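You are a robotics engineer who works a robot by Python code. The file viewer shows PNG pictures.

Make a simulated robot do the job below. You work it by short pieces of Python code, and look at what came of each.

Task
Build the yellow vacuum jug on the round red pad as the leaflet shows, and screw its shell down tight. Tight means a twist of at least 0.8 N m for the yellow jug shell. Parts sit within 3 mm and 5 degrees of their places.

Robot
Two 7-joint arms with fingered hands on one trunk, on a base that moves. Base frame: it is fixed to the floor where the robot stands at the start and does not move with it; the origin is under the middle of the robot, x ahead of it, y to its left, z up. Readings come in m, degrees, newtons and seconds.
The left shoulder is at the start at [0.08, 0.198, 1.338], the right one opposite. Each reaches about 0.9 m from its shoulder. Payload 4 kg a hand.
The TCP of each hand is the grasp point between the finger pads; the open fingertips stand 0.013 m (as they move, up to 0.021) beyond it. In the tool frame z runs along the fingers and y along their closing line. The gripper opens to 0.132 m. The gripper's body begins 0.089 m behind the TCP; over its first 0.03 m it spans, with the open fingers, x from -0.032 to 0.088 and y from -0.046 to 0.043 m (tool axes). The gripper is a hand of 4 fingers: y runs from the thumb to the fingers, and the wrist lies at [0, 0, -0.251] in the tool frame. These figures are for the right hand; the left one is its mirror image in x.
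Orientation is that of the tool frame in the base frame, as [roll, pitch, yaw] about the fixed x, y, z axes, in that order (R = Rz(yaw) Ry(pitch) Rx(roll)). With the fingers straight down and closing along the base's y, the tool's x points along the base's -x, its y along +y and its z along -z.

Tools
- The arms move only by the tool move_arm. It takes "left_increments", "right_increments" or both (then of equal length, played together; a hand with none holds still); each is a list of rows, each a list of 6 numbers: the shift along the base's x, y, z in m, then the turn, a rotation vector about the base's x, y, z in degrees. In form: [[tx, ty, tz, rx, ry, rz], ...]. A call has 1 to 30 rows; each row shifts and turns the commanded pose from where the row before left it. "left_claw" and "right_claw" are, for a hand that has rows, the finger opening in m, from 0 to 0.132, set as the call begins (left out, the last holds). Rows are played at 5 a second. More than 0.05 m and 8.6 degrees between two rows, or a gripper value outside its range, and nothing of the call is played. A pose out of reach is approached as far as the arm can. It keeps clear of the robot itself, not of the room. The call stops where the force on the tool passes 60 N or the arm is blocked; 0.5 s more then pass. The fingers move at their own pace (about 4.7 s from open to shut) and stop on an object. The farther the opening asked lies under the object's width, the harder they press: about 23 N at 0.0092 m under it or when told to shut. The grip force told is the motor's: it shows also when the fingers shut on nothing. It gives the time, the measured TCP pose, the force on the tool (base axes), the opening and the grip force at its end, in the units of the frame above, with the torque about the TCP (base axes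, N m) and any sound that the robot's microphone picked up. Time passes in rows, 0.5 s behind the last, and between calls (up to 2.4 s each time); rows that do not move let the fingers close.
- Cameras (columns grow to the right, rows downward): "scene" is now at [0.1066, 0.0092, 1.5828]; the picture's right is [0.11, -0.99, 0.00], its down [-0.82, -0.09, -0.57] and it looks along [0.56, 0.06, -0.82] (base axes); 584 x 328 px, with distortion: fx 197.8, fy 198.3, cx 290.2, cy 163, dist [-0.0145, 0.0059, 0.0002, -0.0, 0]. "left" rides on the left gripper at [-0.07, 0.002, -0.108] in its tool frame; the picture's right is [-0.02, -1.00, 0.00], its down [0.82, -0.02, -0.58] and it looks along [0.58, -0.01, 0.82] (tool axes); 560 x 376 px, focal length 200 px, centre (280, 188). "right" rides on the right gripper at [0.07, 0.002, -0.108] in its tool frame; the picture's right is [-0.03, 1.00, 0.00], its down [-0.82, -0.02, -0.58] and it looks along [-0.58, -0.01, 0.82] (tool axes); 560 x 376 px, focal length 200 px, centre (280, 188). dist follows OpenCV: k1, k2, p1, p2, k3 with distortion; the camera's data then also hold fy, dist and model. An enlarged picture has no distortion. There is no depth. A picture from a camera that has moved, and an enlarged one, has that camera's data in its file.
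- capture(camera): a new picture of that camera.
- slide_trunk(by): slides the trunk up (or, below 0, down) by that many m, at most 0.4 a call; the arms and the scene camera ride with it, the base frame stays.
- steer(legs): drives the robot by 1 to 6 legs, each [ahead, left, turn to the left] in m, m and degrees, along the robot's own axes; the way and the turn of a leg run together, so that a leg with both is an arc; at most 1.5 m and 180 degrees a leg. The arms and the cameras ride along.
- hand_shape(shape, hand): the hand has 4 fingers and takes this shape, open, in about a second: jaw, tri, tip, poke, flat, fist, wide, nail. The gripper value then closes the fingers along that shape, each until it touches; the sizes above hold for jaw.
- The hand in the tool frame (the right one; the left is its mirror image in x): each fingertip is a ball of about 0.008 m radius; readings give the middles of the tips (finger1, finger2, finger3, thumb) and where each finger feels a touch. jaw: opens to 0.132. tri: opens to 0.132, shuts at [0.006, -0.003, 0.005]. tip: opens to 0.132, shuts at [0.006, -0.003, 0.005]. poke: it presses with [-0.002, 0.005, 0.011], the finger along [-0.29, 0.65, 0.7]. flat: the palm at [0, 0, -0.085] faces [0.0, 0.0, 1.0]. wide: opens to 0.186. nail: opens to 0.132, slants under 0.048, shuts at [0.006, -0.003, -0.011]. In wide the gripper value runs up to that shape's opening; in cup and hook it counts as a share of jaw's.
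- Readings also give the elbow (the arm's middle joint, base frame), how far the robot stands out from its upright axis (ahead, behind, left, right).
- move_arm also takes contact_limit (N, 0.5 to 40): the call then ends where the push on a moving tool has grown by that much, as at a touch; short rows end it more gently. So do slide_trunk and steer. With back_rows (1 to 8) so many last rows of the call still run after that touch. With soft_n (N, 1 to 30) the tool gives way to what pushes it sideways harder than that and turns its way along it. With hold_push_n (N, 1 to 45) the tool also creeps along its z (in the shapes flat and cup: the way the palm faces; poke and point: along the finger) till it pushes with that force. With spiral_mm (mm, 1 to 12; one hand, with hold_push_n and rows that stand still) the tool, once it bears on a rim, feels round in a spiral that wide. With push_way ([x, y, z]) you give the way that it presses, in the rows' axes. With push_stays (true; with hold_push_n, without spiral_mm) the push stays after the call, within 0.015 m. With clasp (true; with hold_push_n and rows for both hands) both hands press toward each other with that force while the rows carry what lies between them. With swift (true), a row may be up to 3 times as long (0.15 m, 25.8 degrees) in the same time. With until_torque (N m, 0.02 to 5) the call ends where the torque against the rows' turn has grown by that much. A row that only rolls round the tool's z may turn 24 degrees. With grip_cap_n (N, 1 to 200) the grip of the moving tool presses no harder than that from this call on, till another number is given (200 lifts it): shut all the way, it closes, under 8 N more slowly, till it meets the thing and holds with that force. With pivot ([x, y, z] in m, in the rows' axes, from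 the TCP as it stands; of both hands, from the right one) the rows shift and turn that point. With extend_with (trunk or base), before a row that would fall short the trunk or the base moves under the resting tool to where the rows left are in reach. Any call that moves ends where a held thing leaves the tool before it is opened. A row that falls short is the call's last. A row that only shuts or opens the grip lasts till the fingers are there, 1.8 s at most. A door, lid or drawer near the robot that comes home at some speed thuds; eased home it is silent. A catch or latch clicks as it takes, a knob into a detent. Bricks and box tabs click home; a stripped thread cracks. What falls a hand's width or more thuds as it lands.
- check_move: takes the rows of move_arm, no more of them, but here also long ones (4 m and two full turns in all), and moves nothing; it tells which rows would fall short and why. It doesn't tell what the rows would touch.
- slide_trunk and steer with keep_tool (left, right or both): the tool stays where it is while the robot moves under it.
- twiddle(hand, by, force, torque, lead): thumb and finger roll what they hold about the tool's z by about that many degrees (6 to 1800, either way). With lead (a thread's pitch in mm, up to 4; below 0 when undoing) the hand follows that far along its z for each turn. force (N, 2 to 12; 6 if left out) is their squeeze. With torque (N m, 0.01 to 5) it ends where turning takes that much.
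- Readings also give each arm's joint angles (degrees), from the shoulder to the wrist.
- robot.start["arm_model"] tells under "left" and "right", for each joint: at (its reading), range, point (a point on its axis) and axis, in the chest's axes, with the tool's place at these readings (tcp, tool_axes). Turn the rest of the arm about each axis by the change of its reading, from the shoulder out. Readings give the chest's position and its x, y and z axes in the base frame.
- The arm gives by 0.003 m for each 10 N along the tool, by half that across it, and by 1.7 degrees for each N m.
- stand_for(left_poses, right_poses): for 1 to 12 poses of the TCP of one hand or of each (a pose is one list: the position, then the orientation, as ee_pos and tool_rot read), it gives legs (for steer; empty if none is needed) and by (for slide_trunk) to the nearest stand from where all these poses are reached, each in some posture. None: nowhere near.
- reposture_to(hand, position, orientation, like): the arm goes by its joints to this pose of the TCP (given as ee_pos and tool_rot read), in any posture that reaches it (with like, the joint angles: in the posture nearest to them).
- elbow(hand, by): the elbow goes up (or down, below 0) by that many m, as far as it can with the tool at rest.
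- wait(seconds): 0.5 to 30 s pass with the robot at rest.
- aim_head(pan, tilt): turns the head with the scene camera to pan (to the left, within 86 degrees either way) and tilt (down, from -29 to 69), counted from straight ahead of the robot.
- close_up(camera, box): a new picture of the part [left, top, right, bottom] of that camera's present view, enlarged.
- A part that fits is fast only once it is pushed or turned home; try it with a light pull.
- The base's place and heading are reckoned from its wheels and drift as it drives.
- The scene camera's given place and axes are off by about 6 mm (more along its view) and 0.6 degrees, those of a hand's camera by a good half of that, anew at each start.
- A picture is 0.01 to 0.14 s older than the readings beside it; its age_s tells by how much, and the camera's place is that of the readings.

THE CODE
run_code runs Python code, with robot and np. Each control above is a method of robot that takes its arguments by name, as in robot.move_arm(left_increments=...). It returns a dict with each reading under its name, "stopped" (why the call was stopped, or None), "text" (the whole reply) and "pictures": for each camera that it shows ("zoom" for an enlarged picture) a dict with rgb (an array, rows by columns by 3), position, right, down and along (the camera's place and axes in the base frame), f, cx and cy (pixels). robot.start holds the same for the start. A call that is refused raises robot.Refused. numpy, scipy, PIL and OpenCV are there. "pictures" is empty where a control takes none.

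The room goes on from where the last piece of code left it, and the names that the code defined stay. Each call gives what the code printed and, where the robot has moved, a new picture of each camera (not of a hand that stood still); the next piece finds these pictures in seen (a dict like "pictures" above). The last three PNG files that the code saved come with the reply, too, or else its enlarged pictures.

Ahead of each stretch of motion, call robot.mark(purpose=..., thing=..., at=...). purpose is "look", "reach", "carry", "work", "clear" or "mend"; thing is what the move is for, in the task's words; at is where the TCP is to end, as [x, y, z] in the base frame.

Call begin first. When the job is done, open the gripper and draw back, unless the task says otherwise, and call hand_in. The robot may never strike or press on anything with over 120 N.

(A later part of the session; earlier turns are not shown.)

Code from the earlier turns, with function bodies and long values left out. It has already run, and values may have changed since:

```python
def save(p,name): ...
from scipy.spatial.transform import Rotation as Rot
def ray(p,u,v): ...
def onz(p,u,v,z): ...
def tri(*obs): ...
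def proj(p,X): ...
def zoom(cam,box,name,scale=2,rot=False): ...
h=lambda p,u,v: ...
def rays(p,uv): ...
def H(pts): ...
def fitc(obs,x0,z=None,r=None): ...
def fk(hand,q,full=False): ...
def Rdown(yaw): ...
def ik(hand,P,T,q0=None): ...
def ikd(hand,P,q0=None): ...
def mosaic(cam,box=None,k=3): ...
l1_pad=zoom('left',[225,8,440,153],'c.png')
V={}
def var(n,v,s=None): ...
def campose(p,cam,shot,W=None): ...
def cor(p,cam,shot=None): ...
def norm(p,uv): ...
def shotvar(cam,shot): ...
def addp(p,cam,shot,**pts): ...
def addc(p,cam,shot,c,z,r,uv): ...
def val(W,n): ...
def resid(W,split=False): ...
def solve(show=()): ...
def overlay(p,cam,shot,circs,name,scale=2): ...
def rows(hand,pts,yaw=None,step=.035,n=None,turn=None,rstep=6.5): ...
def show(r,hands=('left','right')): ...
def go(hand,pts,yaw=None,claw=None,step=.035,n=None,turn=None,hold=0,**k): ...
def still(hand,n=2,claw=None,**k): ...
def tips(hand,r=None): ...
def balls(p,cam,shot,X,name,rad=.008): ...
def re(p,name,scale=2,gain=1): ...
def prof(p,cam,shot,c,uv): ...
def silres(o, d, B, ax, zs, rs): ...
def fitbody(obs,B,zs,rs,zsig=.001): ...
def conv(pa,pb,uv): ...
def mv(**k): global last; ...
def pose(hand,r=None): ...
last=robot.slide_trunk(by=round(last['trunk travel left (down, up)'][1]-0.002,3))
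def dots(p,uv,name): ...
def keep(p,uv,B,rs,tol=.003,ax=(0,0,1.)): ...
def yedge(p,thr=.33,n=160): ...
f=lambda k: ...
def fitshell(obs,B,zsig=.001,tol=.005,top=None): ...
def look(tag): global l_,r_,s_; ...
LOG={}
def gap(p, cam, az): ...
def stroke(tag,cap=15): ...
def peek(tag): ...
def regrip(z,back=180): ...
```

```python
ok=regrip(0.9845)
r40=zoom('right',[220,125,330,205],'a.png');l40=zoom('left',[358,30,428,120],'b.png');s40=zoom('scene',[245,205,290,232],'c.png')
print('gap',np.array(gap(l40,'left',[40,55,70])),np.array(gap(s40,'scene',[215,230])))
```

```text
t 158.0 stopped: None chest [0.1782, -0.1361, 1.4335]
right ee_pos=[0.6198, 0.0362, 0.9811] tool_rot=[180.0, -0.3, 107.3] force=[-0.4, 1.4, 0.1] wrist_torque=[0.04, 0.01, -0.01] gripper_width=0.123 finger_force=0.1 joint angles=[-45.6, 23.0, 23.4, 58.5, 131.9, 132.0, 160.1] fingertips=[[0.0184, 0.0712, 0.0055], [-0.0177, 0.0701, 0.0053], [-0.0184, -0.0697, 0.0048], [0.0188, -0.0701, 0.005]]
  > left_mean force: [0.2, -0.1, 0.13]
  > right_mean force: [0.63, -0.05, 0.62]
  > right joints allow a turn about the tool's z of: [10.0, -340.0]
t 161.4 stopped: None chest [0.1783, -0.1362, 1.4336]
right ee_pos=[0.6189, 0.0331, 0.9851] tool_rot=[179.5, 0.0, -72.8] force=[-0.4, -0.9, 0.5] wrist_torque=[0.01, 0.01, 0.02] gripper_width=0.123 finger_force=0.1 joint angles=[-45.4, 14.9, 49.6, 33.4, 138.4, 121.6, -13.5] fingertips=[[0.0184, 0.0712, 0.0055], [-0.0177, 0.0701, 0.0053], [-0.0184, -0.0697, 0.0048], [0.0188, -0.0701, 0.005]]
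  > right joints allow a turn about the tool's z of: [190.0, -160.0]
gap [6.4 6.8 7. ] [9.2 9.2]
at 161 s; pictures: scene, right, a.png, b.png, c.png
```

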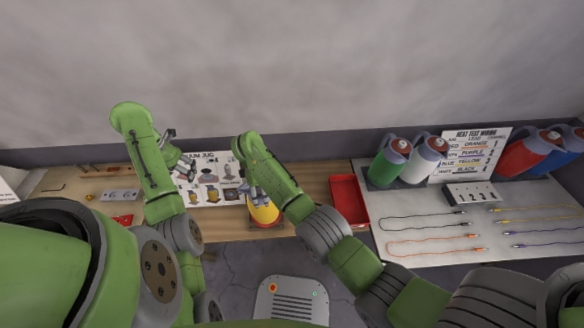

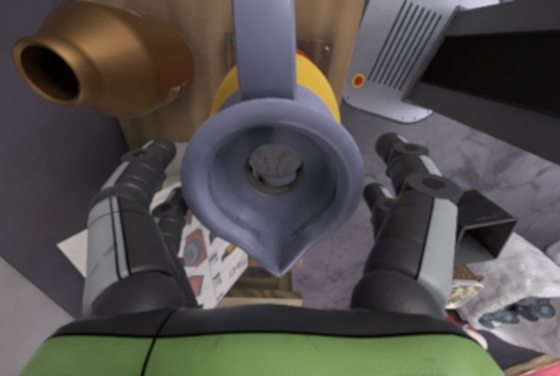

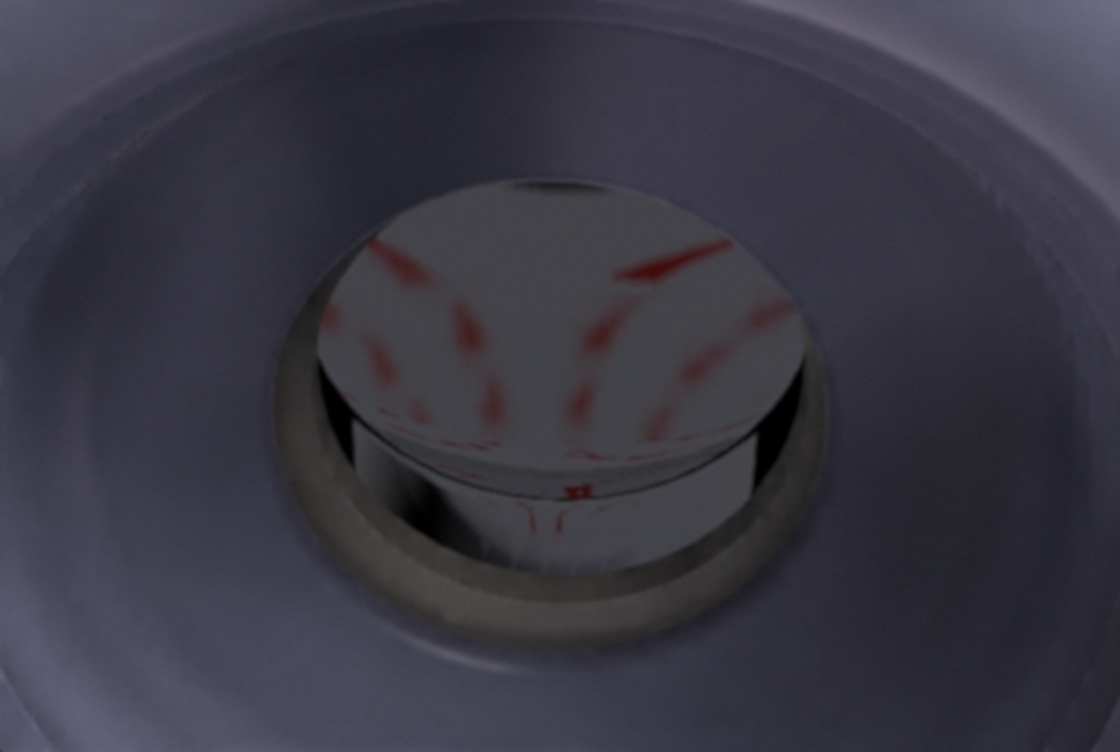

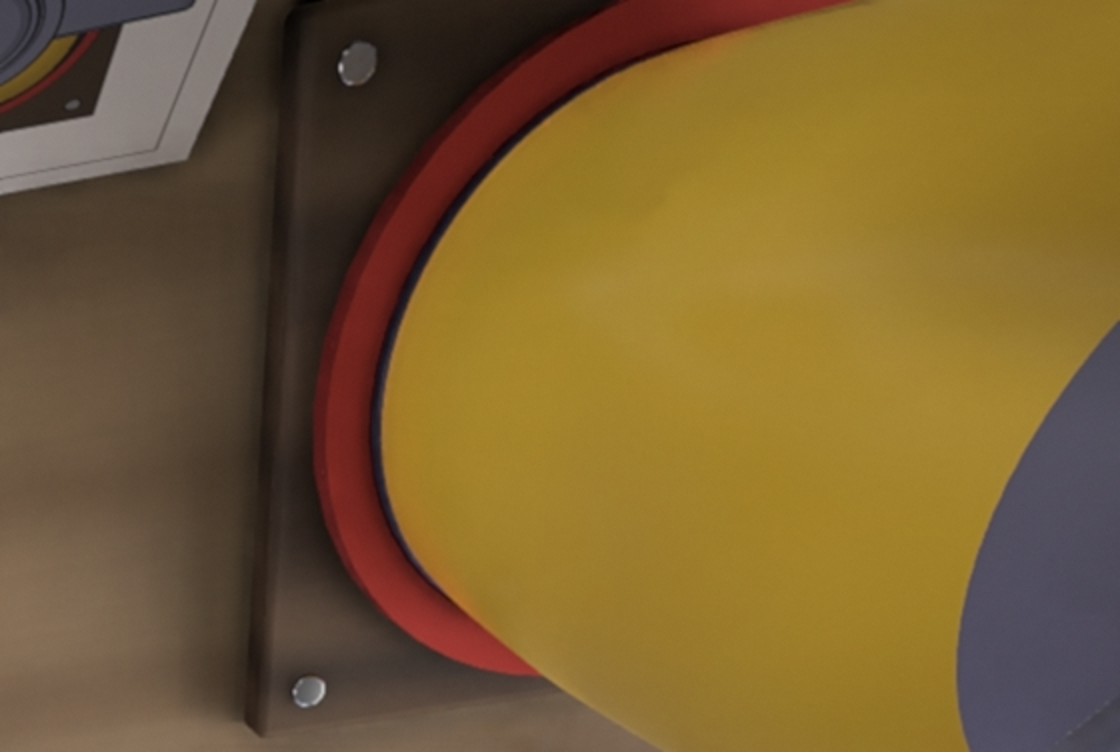

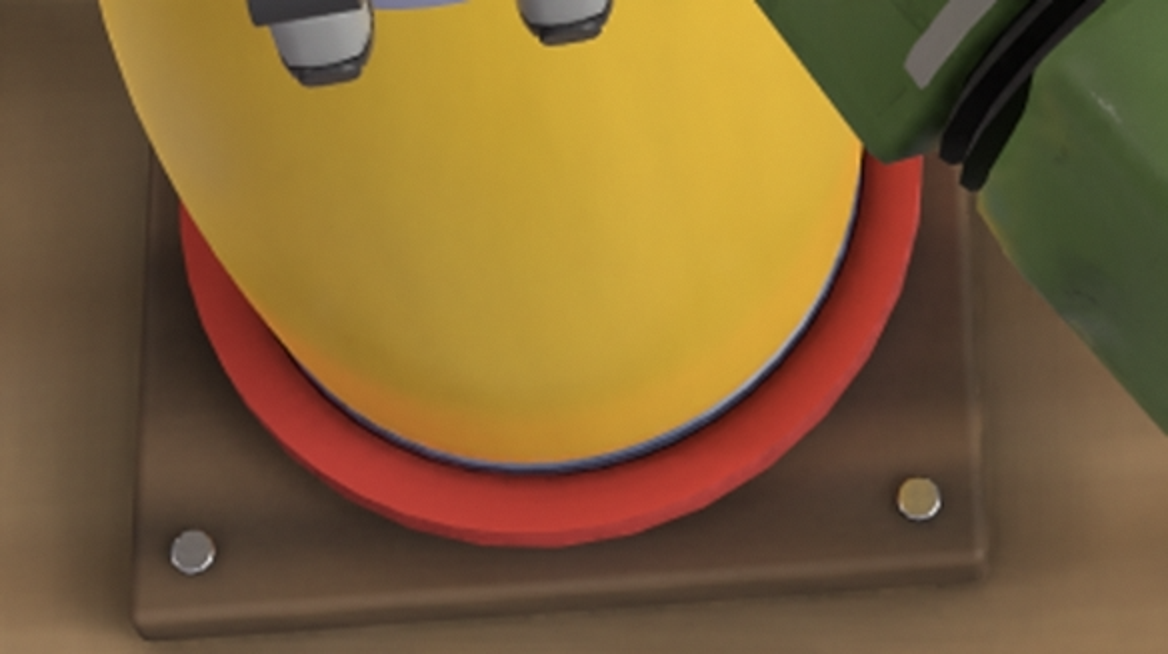

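```python
mv(right_increments=[[0.0008,0.0018,-0.0005,0,0,0]]+[[0]*6]*3,right_claw=0.06,grip_cap_n=200)
robot.mark(purpose='work',thing='yellow jug shell',at=[0.6195,0.035,0.982])
mv(right_increments=[[0,0,0,0,0,-4]]*30,hold_push_n=4,until_torque=0.35)
peek(41)
```

```text
t 163.2 stopped: None chest [0.1788, -0.1359, 1.4335]
right ee_pos=[0.6192, 0.0363, 0.983] tool_rot=[179.0, 0.1, -72.8] force=[-0.9, -0.3, -1.4] wrist_torque=[0.0, 0.23, 0.09] gripper_width=0.0802 finger_force=22.9 joint angles=[-45.3, 15.8, 48.7, 32.8, 138.9, 121.2, -13.4] fingertips=[[0.0174, 0.0469, 0.0044], [-0.0177, 0.0475, 0.0047], [-0.0181, -0.0469, 0.0051], [0.0192, -0.0481, 0.0049]]
  > left_mean force: [0.12, 0.13, -0.09]
  > right_mean force: [-0.13, -0.11, -0.22]
  > right_touch: [[0.0165, 0.0427, 0.0043], [-0.0176, 0.0428, 0.0043], [-0.0172, -0.042, 0.0043], [0.0165, -0.0468, -0.0205]]
  > right joints allow a turn about the tool's z of: [190.0, -160.0]
t 167.8 stopped: stopped in row 21 (right hand): the torque grew by the amount asked; the commanded pose is now the measured one chest [0.1786, -0.1359, 1.4335]
right ee_pos=[0.6198, 0.0382, 0.9819] tool_rot=[178.8, 0.2, -148.6] force=[-0.1, -0.7, -0.1] wrist_torque=[0.19, 0.07, 0.06] gripper_width=0.08 finger_force=23.0 joint angles=[-45.1, 17.6, 38.5, 45.3, 136.9, 125.6, 59.7] fingertips=[[0.0174, 0.0469, 0.0044], [-0.0177, 0.0475, 0.0047], [-0.0181, -0.0469, 0.0051], [0.0192, -0.0481, 0.0049]]
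  > right_touch: [[0.0167, 0.0435, 0.0033], [-0.0169, 0.0437, 0.0044], [-0.0172, -0.0418, 0.0037], [0.0171, -0.0475, -0.0197]]
  > right joints allow a turn about the tool's z of: [120.0, -240.0]
  > stopped in row 21 (right hand): the torque grew by the amount asked; the commanded pose is now the measured one
gap [13.  13.4 14. ] [-49.6   9.2]
at 168 s; pictures: scene, right, a.png, b.png, c.png
```

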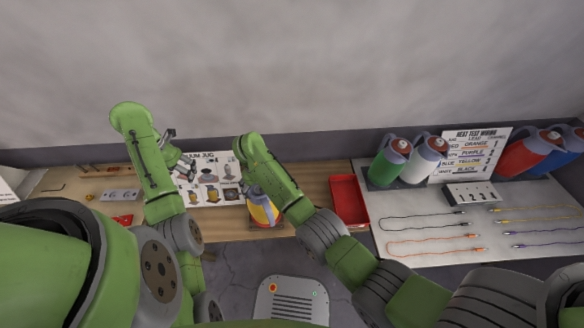

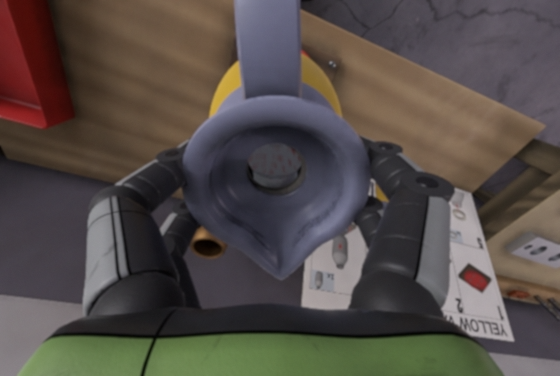

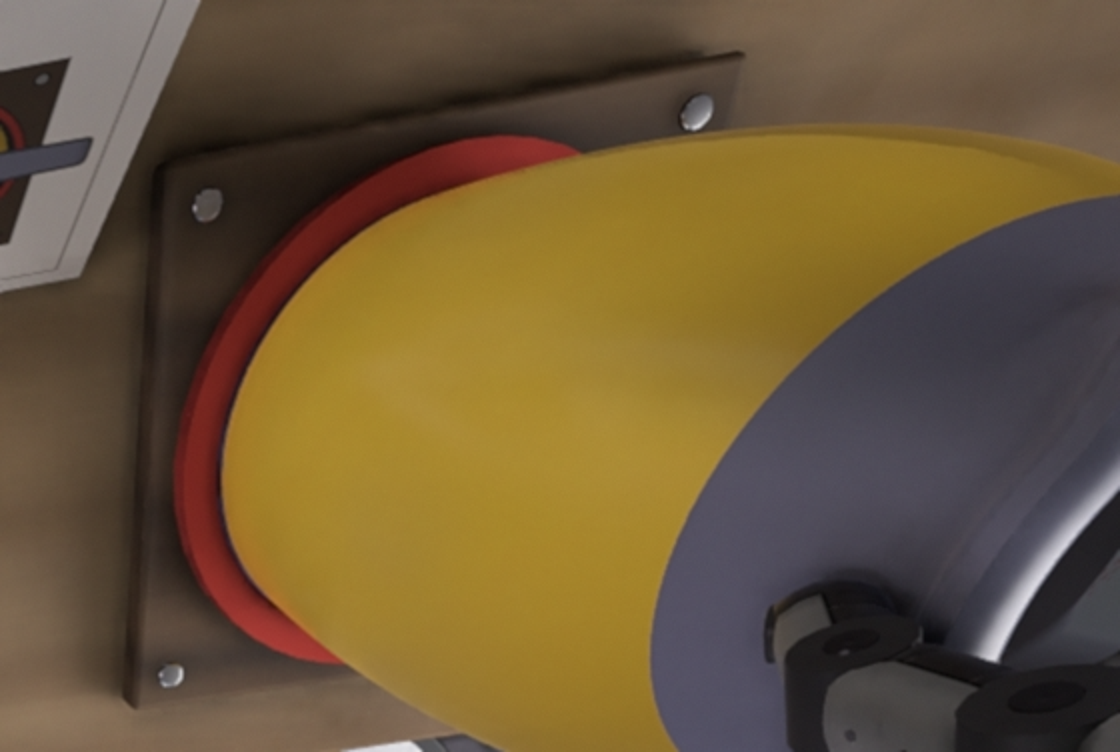

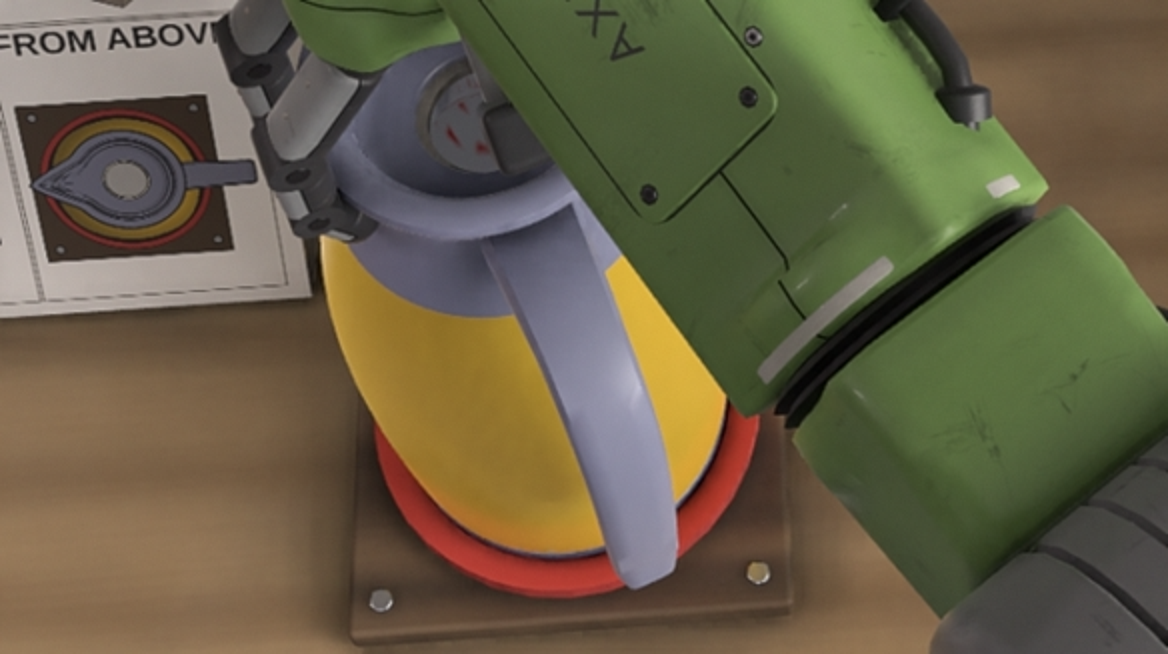

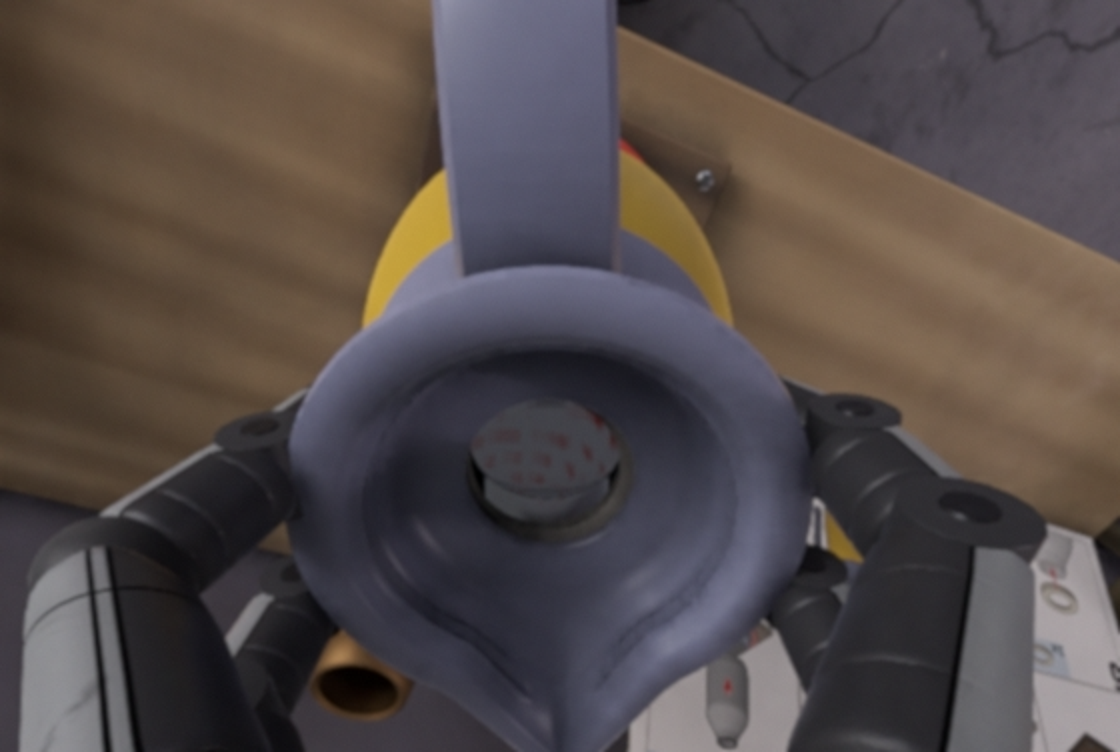

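```python
mv(right_increments=[[0,-0.0012,0,0,0,0]]*2+[[0,0,0,0,0,-0.7]]*5+[[0]*6]*2,hold_push_n=7,until_torque=1.15)
r42=zoom('right',[110,0,450,270],'a.png')
```

```text
t 170.3 stopped: None chest [0.1764, -0.137, 1.4329]
right ee_pos=[0.6198, 0.0356, 0.9806] tool_rot=[178.8, 0.3, -150.9] force=[-2.2, -0.9, 6.8] wrist_torque=[0.09, 0.06, 0.54] gripper_width=0.0798 finger_force=22.7 joint angles=[-45.0, 17.8, 37.8, 45.7, 137.1, 125.3, 62.1] fingertips=[[0.0174, 0.0469, 0.0044], [-0.0177, 0.0475, 0.0047], [-0.0181, -0.0469, 0.0051], [0.0178, -0.0491, 0.005]]
  > left_mean force: [0.28, -0.28, -0.13]
  > right_mean force: [-2.41, -0.57, 7.33]
  > right_touch: [[0.0171, 0.0431, 0.0042], [-0.0162, 0.0446, 0.0042], [-0.0171, -0.042, 0.0038], [0.0175, -0.0474, -0.0204]]
  > right joints allow a turn about the tool's z of: [110.0, -240.0]
at 170 s; pictures: scene, a.png
```

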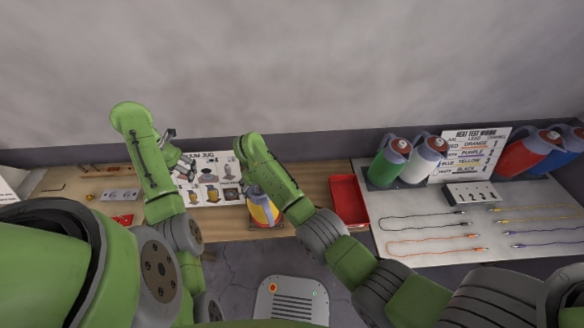

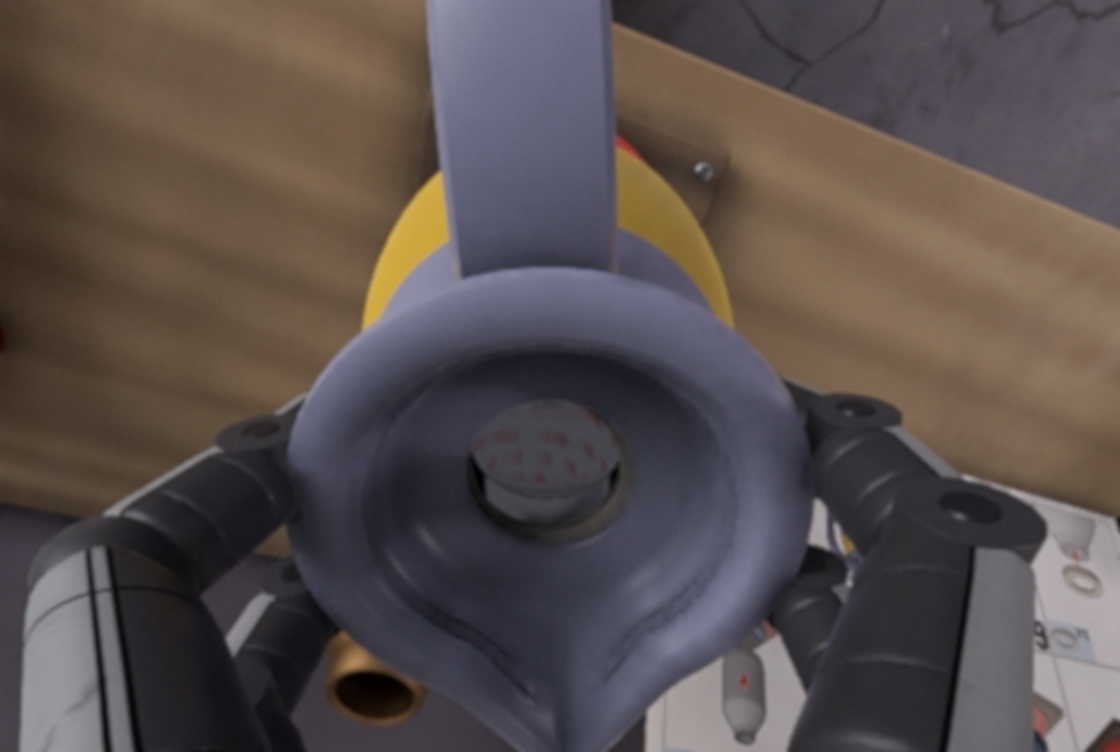

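```python
hist=[(last['right_tool_rot'][2],last['right_wrist_torque'][2])];stepd=4.0
for i in range(5):
    t0=last['right_wrist_torque'][2];n=max(3,int(np.ceil(stepd/1.0)))
    mv(right_increments=[[0,0,0,0,0,-stepd/n]]*n+[[0]*6],hold_push_n=7,until_torque=round(1.4-t0,2))
    t1=last['right_wrist_torque'][2];hist.append((last['right_tool_rot'][2],t1))
    if last['stopped'] or t1>=1.0 or t1<t0+0.02: break
    stepd=float(np.clip((1.07-t1)/((t1-t0)/stepd),1,12))
print(hist)
r43=zoom('right',[110,0,450,270],'a.png');s43=zoom('scene',[225,180,310,232],'b.png')
```

```text
t 171.6 stopped: None chest [0.1763, -0.1372, 1.433]
right ee_pos=[0.6195, 0.0354, 0.9805] tool_rot=[178.8, 0.3, -154.5] force=[-2.9, -0.7, 6.4] wrist_torque=[0.17, 0.13, 0.83] gripper_width=0.0798 finger_force=23.1 joint angles=[-45.0, 17.8, 37.4, 46.3, 136.9, 125.6, 65.6] fingertips=[[0.0174, 0.0469, 0.0044], [-0.0177, 0.0475, 0.0047], [-0.0181, -0.0469, 0.0051], [0.0178, -0.0491, 0.005]]
  > right_touch: [[0.0173, 0.0428, 0.004], [-0.0171, 0.0426, 0.0048], [-0.0171, -0.0418, 0.0041], [0.0174, -0.0464, -0.0198]]
  > right joints allow a turn about the tool's z of: [110.0, -250.0]
t 172.8 stopped: None chest [0.1763, -0.1372, 1.433]
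right ee_pos=[0.6194, 0.0354, 0.9805] tool_rot=[178.8, 0.2, -157.7] force=[-2.1, -0.2, 5.2] wrist_torque=[0.21, 0.09, 1.0] gripper_width=0.0798 finger_force=22.7 joint angles=[-45.0, 18.0, 37.0, 46.7, 136.7, 125.8, 68.6] fingertips=[[0.0174, 0.0469, 0.0044], [-0.0177, 0.0475, 0.0047], [-0.0181, -0.0469, 0.0051], [0.0178, -0.0491, 0.005]]
  > right_touch: [[0.0169, 0.0433, 0.0033], [-0.0168, 0.0429, 0.0038], [-0.0171, -0.0416, 0.0036], [0.0178, -0.0468, -0.02]]
  > right joints allow a turn about the tool's z of: [100.0, -250.0]
[(-150.9, 0.54), (-154.5, 0.83), (-157.7, 1.0)]
at 173 s; pictures: scene, right, a.png, b.png
```

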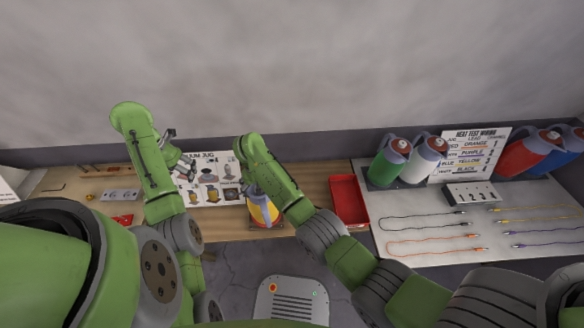

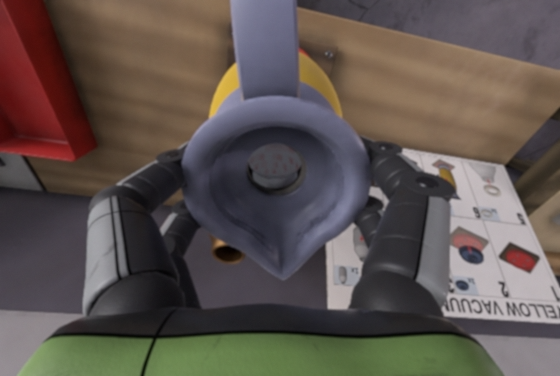

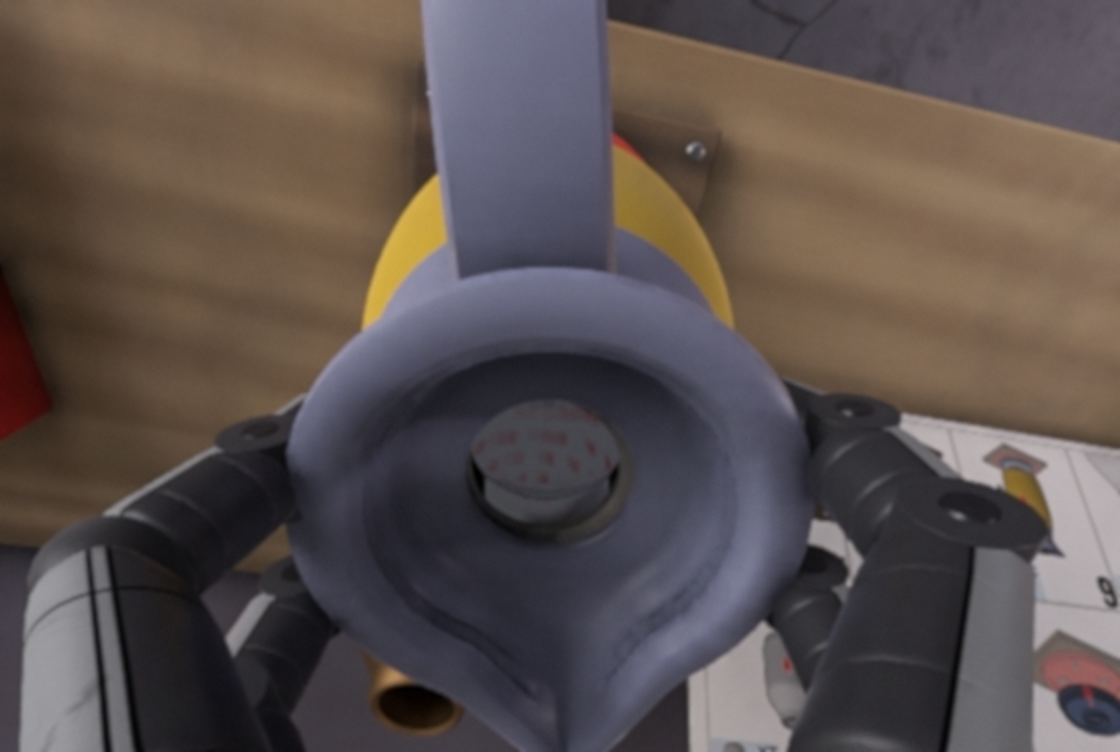

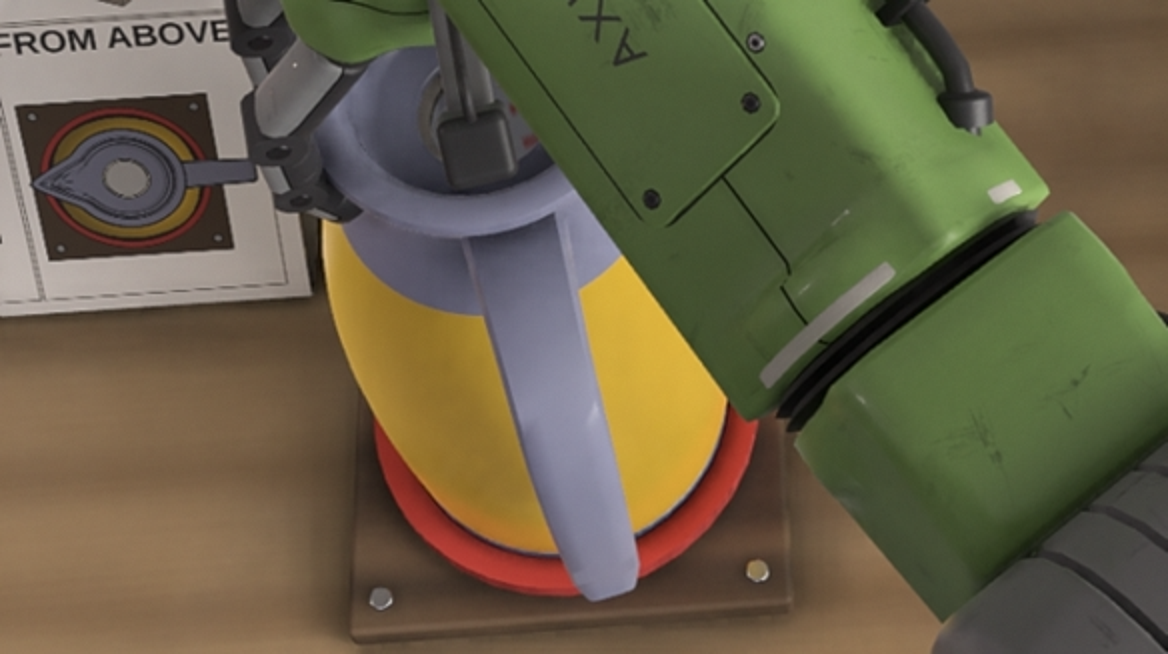

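```python
mv(right_increments=[[0,0,0,0,0,-0.55]]*2+[[0]*6],hold_push_n=7,until_torque=0.4)
st44=last;r44=zoom('right',[110,0,450,270],'x.png')
mv(right_increments=[[-0.0005,0,0.0005,0,0,1.1]]*2+[[-0.0004,0,0.0015,0,0,0]]*2+[[0]*6]*2)
r45=zoom('right',[110,0,450,270],'a.png');s45=zoom('scene',[225,180,310,232],'b.png')
q=cor(l1_pad,'left',1)
kk=np.array([onz(q,*H(uv),V['kFL'][2])[:2]-V['pad'] for uv in[(628,297),(643,281),(674,341),(688,325)]]);print(np.linalg.norm(kk,axis=1),np.degrees(np.arctan2(kk[:,1],kk[:,0])))
e=V['FL']+V['FR']-V['NL']-V['NR'];print('plate heading',np.degrees(np.arctan2(e[1],e[0])))
```

```text
t 173.6 stopped: None chest [0.1763, -0.1372, 1.433]
right ee_pos=[0.6194, 0.0354, 0.9804] tool_rot=[178.8, 0.2, -158.5] force=[-4.0, -1.3, 8.0] wrist_torque=[0.18, 0.1, 1.09] gripper_width=0.0798 finger_force=23.0 joint angles=[-45.0, 18.0, 36.8, 46.8, 136.7, 125.8, 69.3] fingertips=[[0.0174, 0.0469, 0.0044], [-0.0177, 0.0475, 0.0047], [-0.0181, -0.0469, 0.0051], [0.0178, -0.0491, 0.005]]
  > right_touch: [[0.0165, 0.0429, 0.0043], [-0.0172, 0.0427, 0.004], [-0.0169, -0.0419, 0.0044], [0.0175, -0.0476, -0.0202]]
  > right joints allow a turn about the tool's z of: [100.0, -250.0]
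t 174.9 stopped: None chest [0.1783, -0.1369, 1.432]
right ee_pos=[0.6186, 0.036, 0.9795] tool_rot=[178.9, 0.3, -157.8] force=[1.3, -0.2, 1.2] wrist_torque=[0.28, 0.04, 0.41] gripper_width=0.0799 finger_force=23.1 joint angles=[-45.2, 17.5, 37.4, 47.1, 136.4, 126.2, 68.6] fingertips=[[0.0174, 0.0469, 0.0044], [-0.0177, 0.0475, 0.0047], [-0.0181, -0.0469, 0.0051], [0.0178, -0.0491, 0.005]]
  > left_mean force: [0.07, 0.01, 0.15]
  > right_mean force: [1.21, 0.05, 1.42]
  > right_touch: [[0.017, 0.0425, 0.0037], [-0.0166, 0.0433, 0.0035], [-0.0167, -0.0423, 0.0047], [0.0173, -0.0467, -0.0202]]
  > right joints allow a turn about the tool's z of: [110.0, -250.0]
[0.0509 0.0502 0.0304 0.0302] [59.2916 52.935  61.2892 50.8034]
plate heading 10.825799350826708
at 175 s; pictures: scene, x.png, a.png, b.png
```

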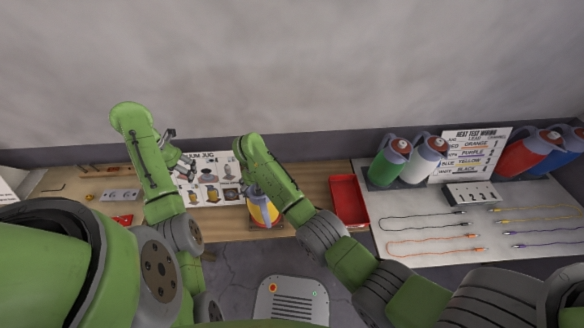

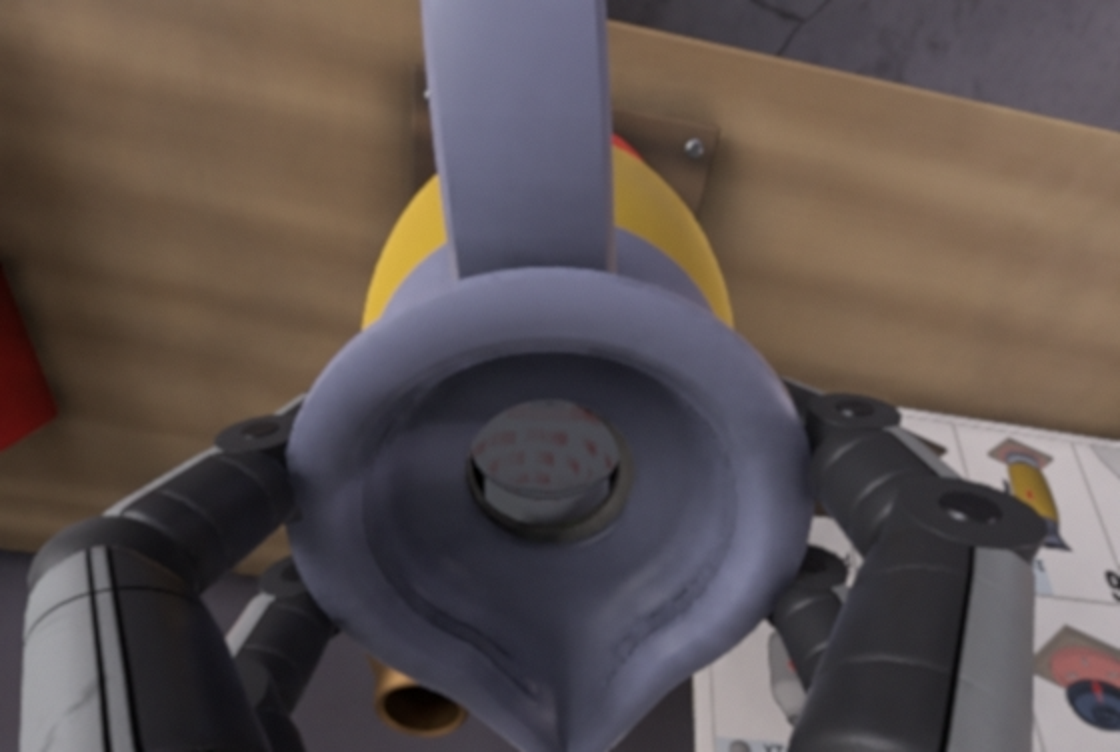

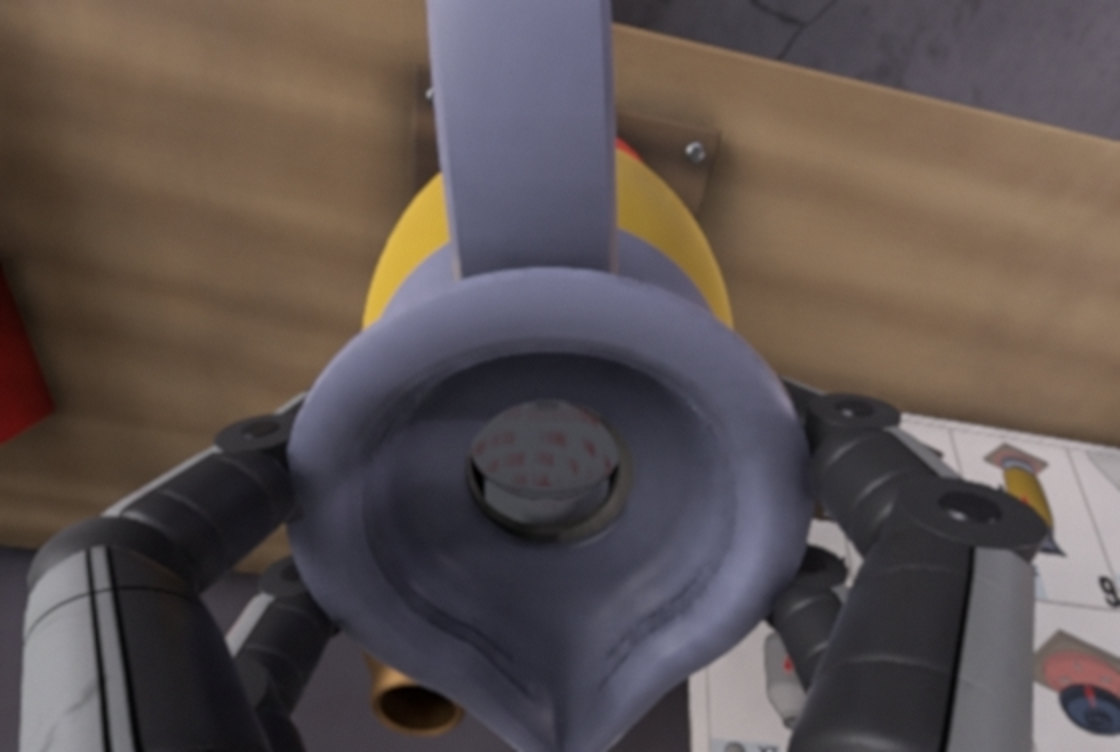

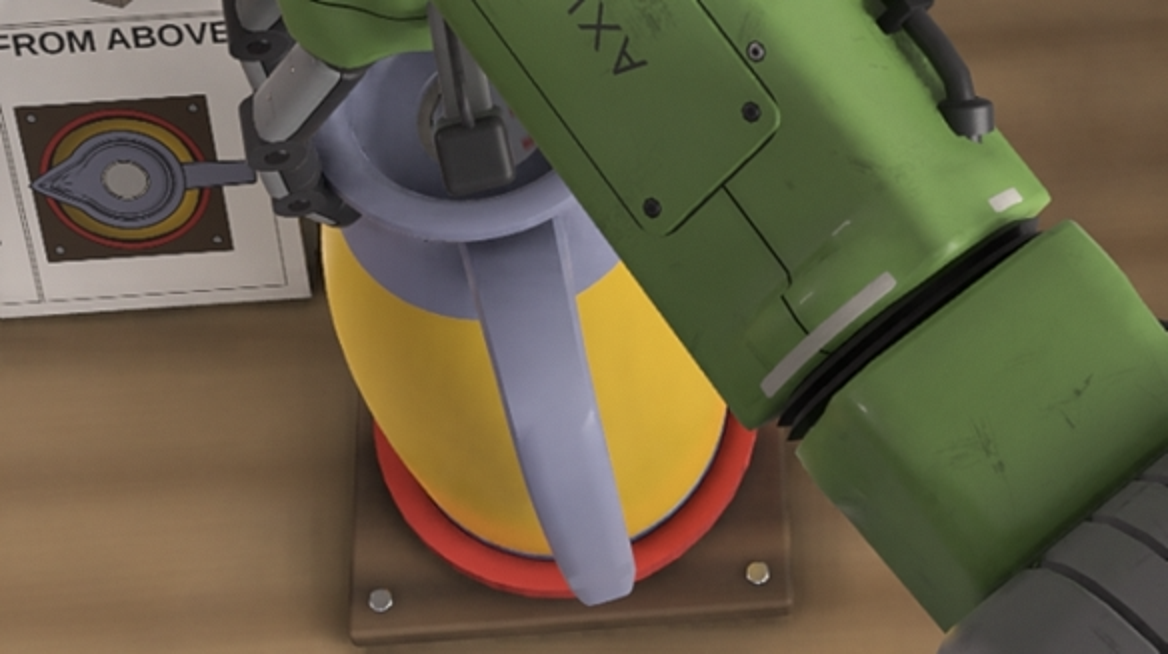

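```python
robot.mark(purpose='work',thing='yellow vacuum jug',at=[0.6195,0.035,0.981])
mv(right_increments=[[0.0004,-0.0004,0.0011,0,0,0.7]]*2+[[0,0,0,0,0,0.7]]*5,until_torque=0.65)
if not last['stopped'] and last['right_wrist_torque'][2]>-0.2:
    mv(right_increments=[[0,0,0,0,0,3]]*10+[[0,0,0,0,0,1.5]]*20,until_torque=0.17)
r46=zoom('right',[110,0,450,270],'a.png');s46=zoom('scene',[225,180,310,232],'b.png')
```

```text
t 176.5 stopped: None chest [0.1783, -0.1364, 1.432]
right ee_pos=[0.6194, 0.0348, 0.9797] tool_rot=[178.9, 0.6, -153.8] force=[0.5, 1.1, -0.2] wrist_torque=[0.32, 0.09, -0.04] gripper_width=0.0799 finger_force=22.8 joint angles=[-45.1, 16.7, 38.2, 47.2, 136.4, 126.0, 64.6] fingertips=[[0.0174, 0.0469, 0.0044], [-0.0177, 0.0475, 0.0047], [-0.0181, -0.0469, 0.0051], [0.0178, -0.0491, 0.005]]
  > right_touch: [[0.0166, 0.0429, 0.0042], [-0.0165, 0.044, 0.0037], [-0.0171, -0.0419, 0.0039], [0.0169, -0.0472, -0.019]]
  > right joints allow a turn about the tool's z of: [110.0, -240.0]
t 182.7 stopped: None chest [0.1784, -0.1365, 1.432]
right ee_pos=[0.6197, 0.034, 0.981] tool_rot=[178.7, 0.7, -93.8] force=[-0.4, 0.1, 0.2] wrist_torque=[0.08, 0.01, 0.0] gripper_width=0.0798 finger_force=22.0 joint angles=[-44.9, 16.1, 44.1, 39.2, 138.1, 123.9, 5.8] fingertips=[[0.0174, 0.0469, 0.0044], [-0.0177, 0.0475, 0.0047], [-0.0181, -0.0469, 0.0051], [0.0178, -0.0491, 0.005]]
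  > right_touch: [[0.0169, 0.0436, 0.0044], [-0.0172, 0.0429, 0.004], [-0.0177, -0.0416, 0.0043], [0.0163, -0.0473, -0.0199]]
  > right joints allow a turn about the tool's z of: [170.0, -180.0]
at 183 s; pictures: scene, right, a.png, b.png
```

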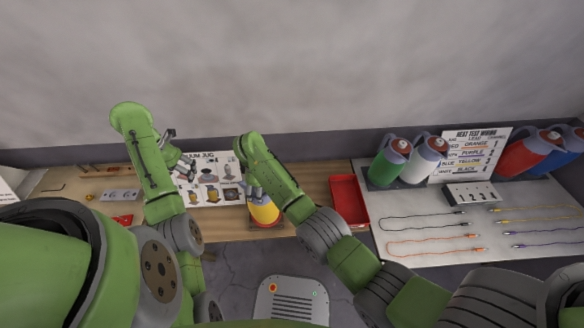

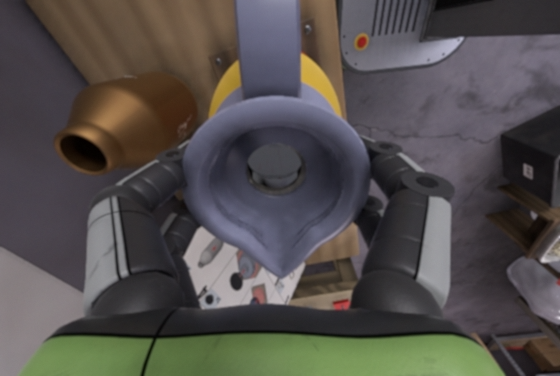

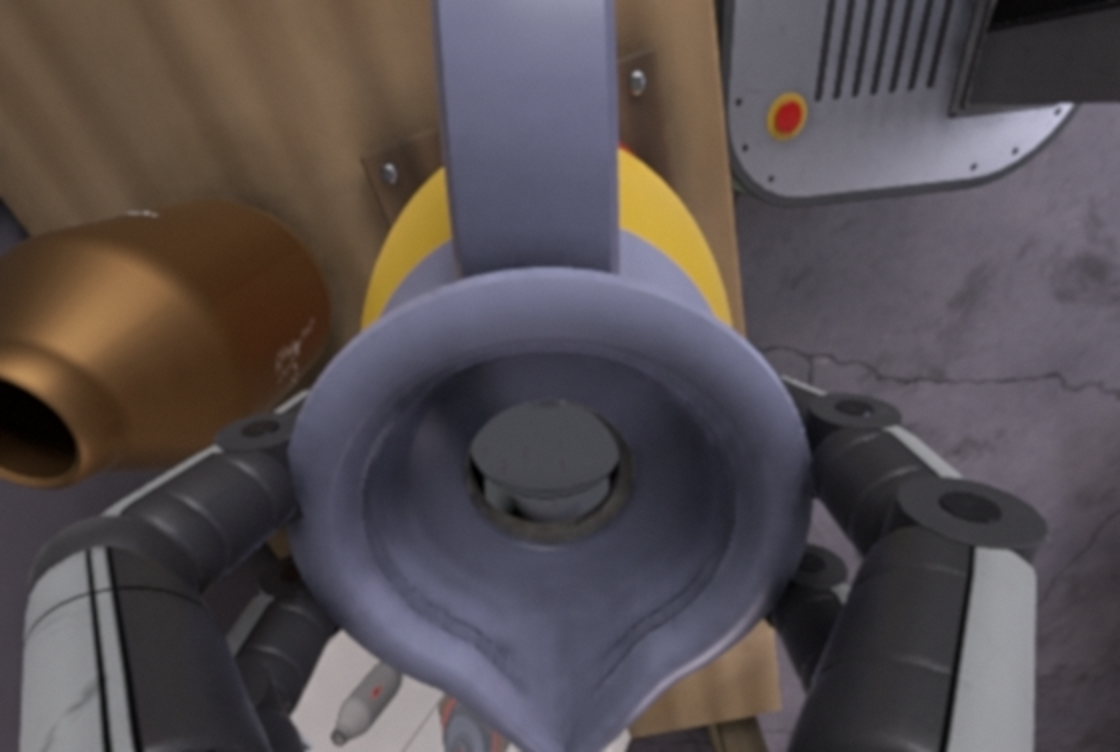

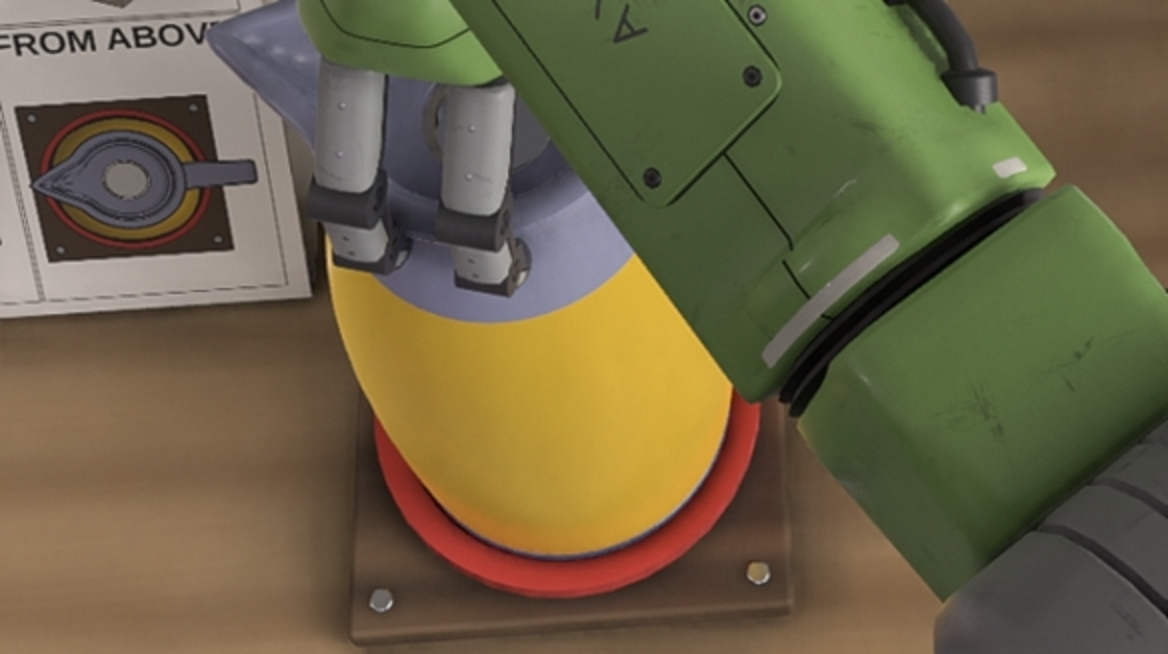

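```python
mv(right_increments=[[0.0,0.0006,0,0,0,0.5]]+[[0,0,0,0,0,0.5]]*27,until_torque=0.12)
r47=zoom('right',[110,0,450,270],'a.png');s47=zoom('scene',[225,180,310,232],'b.png')
```

```text
t 187.7 stopped: stopped in row 23 (right hand): the torque grew by the amount asked; the commanded pose is now the measured one chest [0.1782, -0.1365, 1.4321]
right ee_pos=[0.6203, 0.0345, 0.9811] tool_rot=[178.7, 0.7, -83.1] force=[0.0, 0.8, 0.2] wrist_torque=[0.05, 0.02, -0.06] gripper_width=0.0798 finger_force=23.6 joint angles=[-44.8, 16.6, 44.7, 37.5, 138.7, 123.1, -4.5] fingertips=[[0.0174, 0.0469, 0.0044], [-0.0177, 0.0475, 0.0047], [-0.0181, -0.0469, 0.0051], [0.0178, -0.0491, 0.005]]
  > right_touch: [[0.0168, 0.0425, 0.0043], [-0.0169, 0.0435, 0.0043], [-0.017, -0.0419, 0.0039], [0.0172, -0.0472, -0.0204]]
  > right joints allow a turn about the tool's z of: [180.0, -170.0]
  > stopped in row 23 (right hand): the torque grew by the amount asked; the commanded pose is now the measured one
at 188 s; pictures: scene, right, a.png, b.png
```

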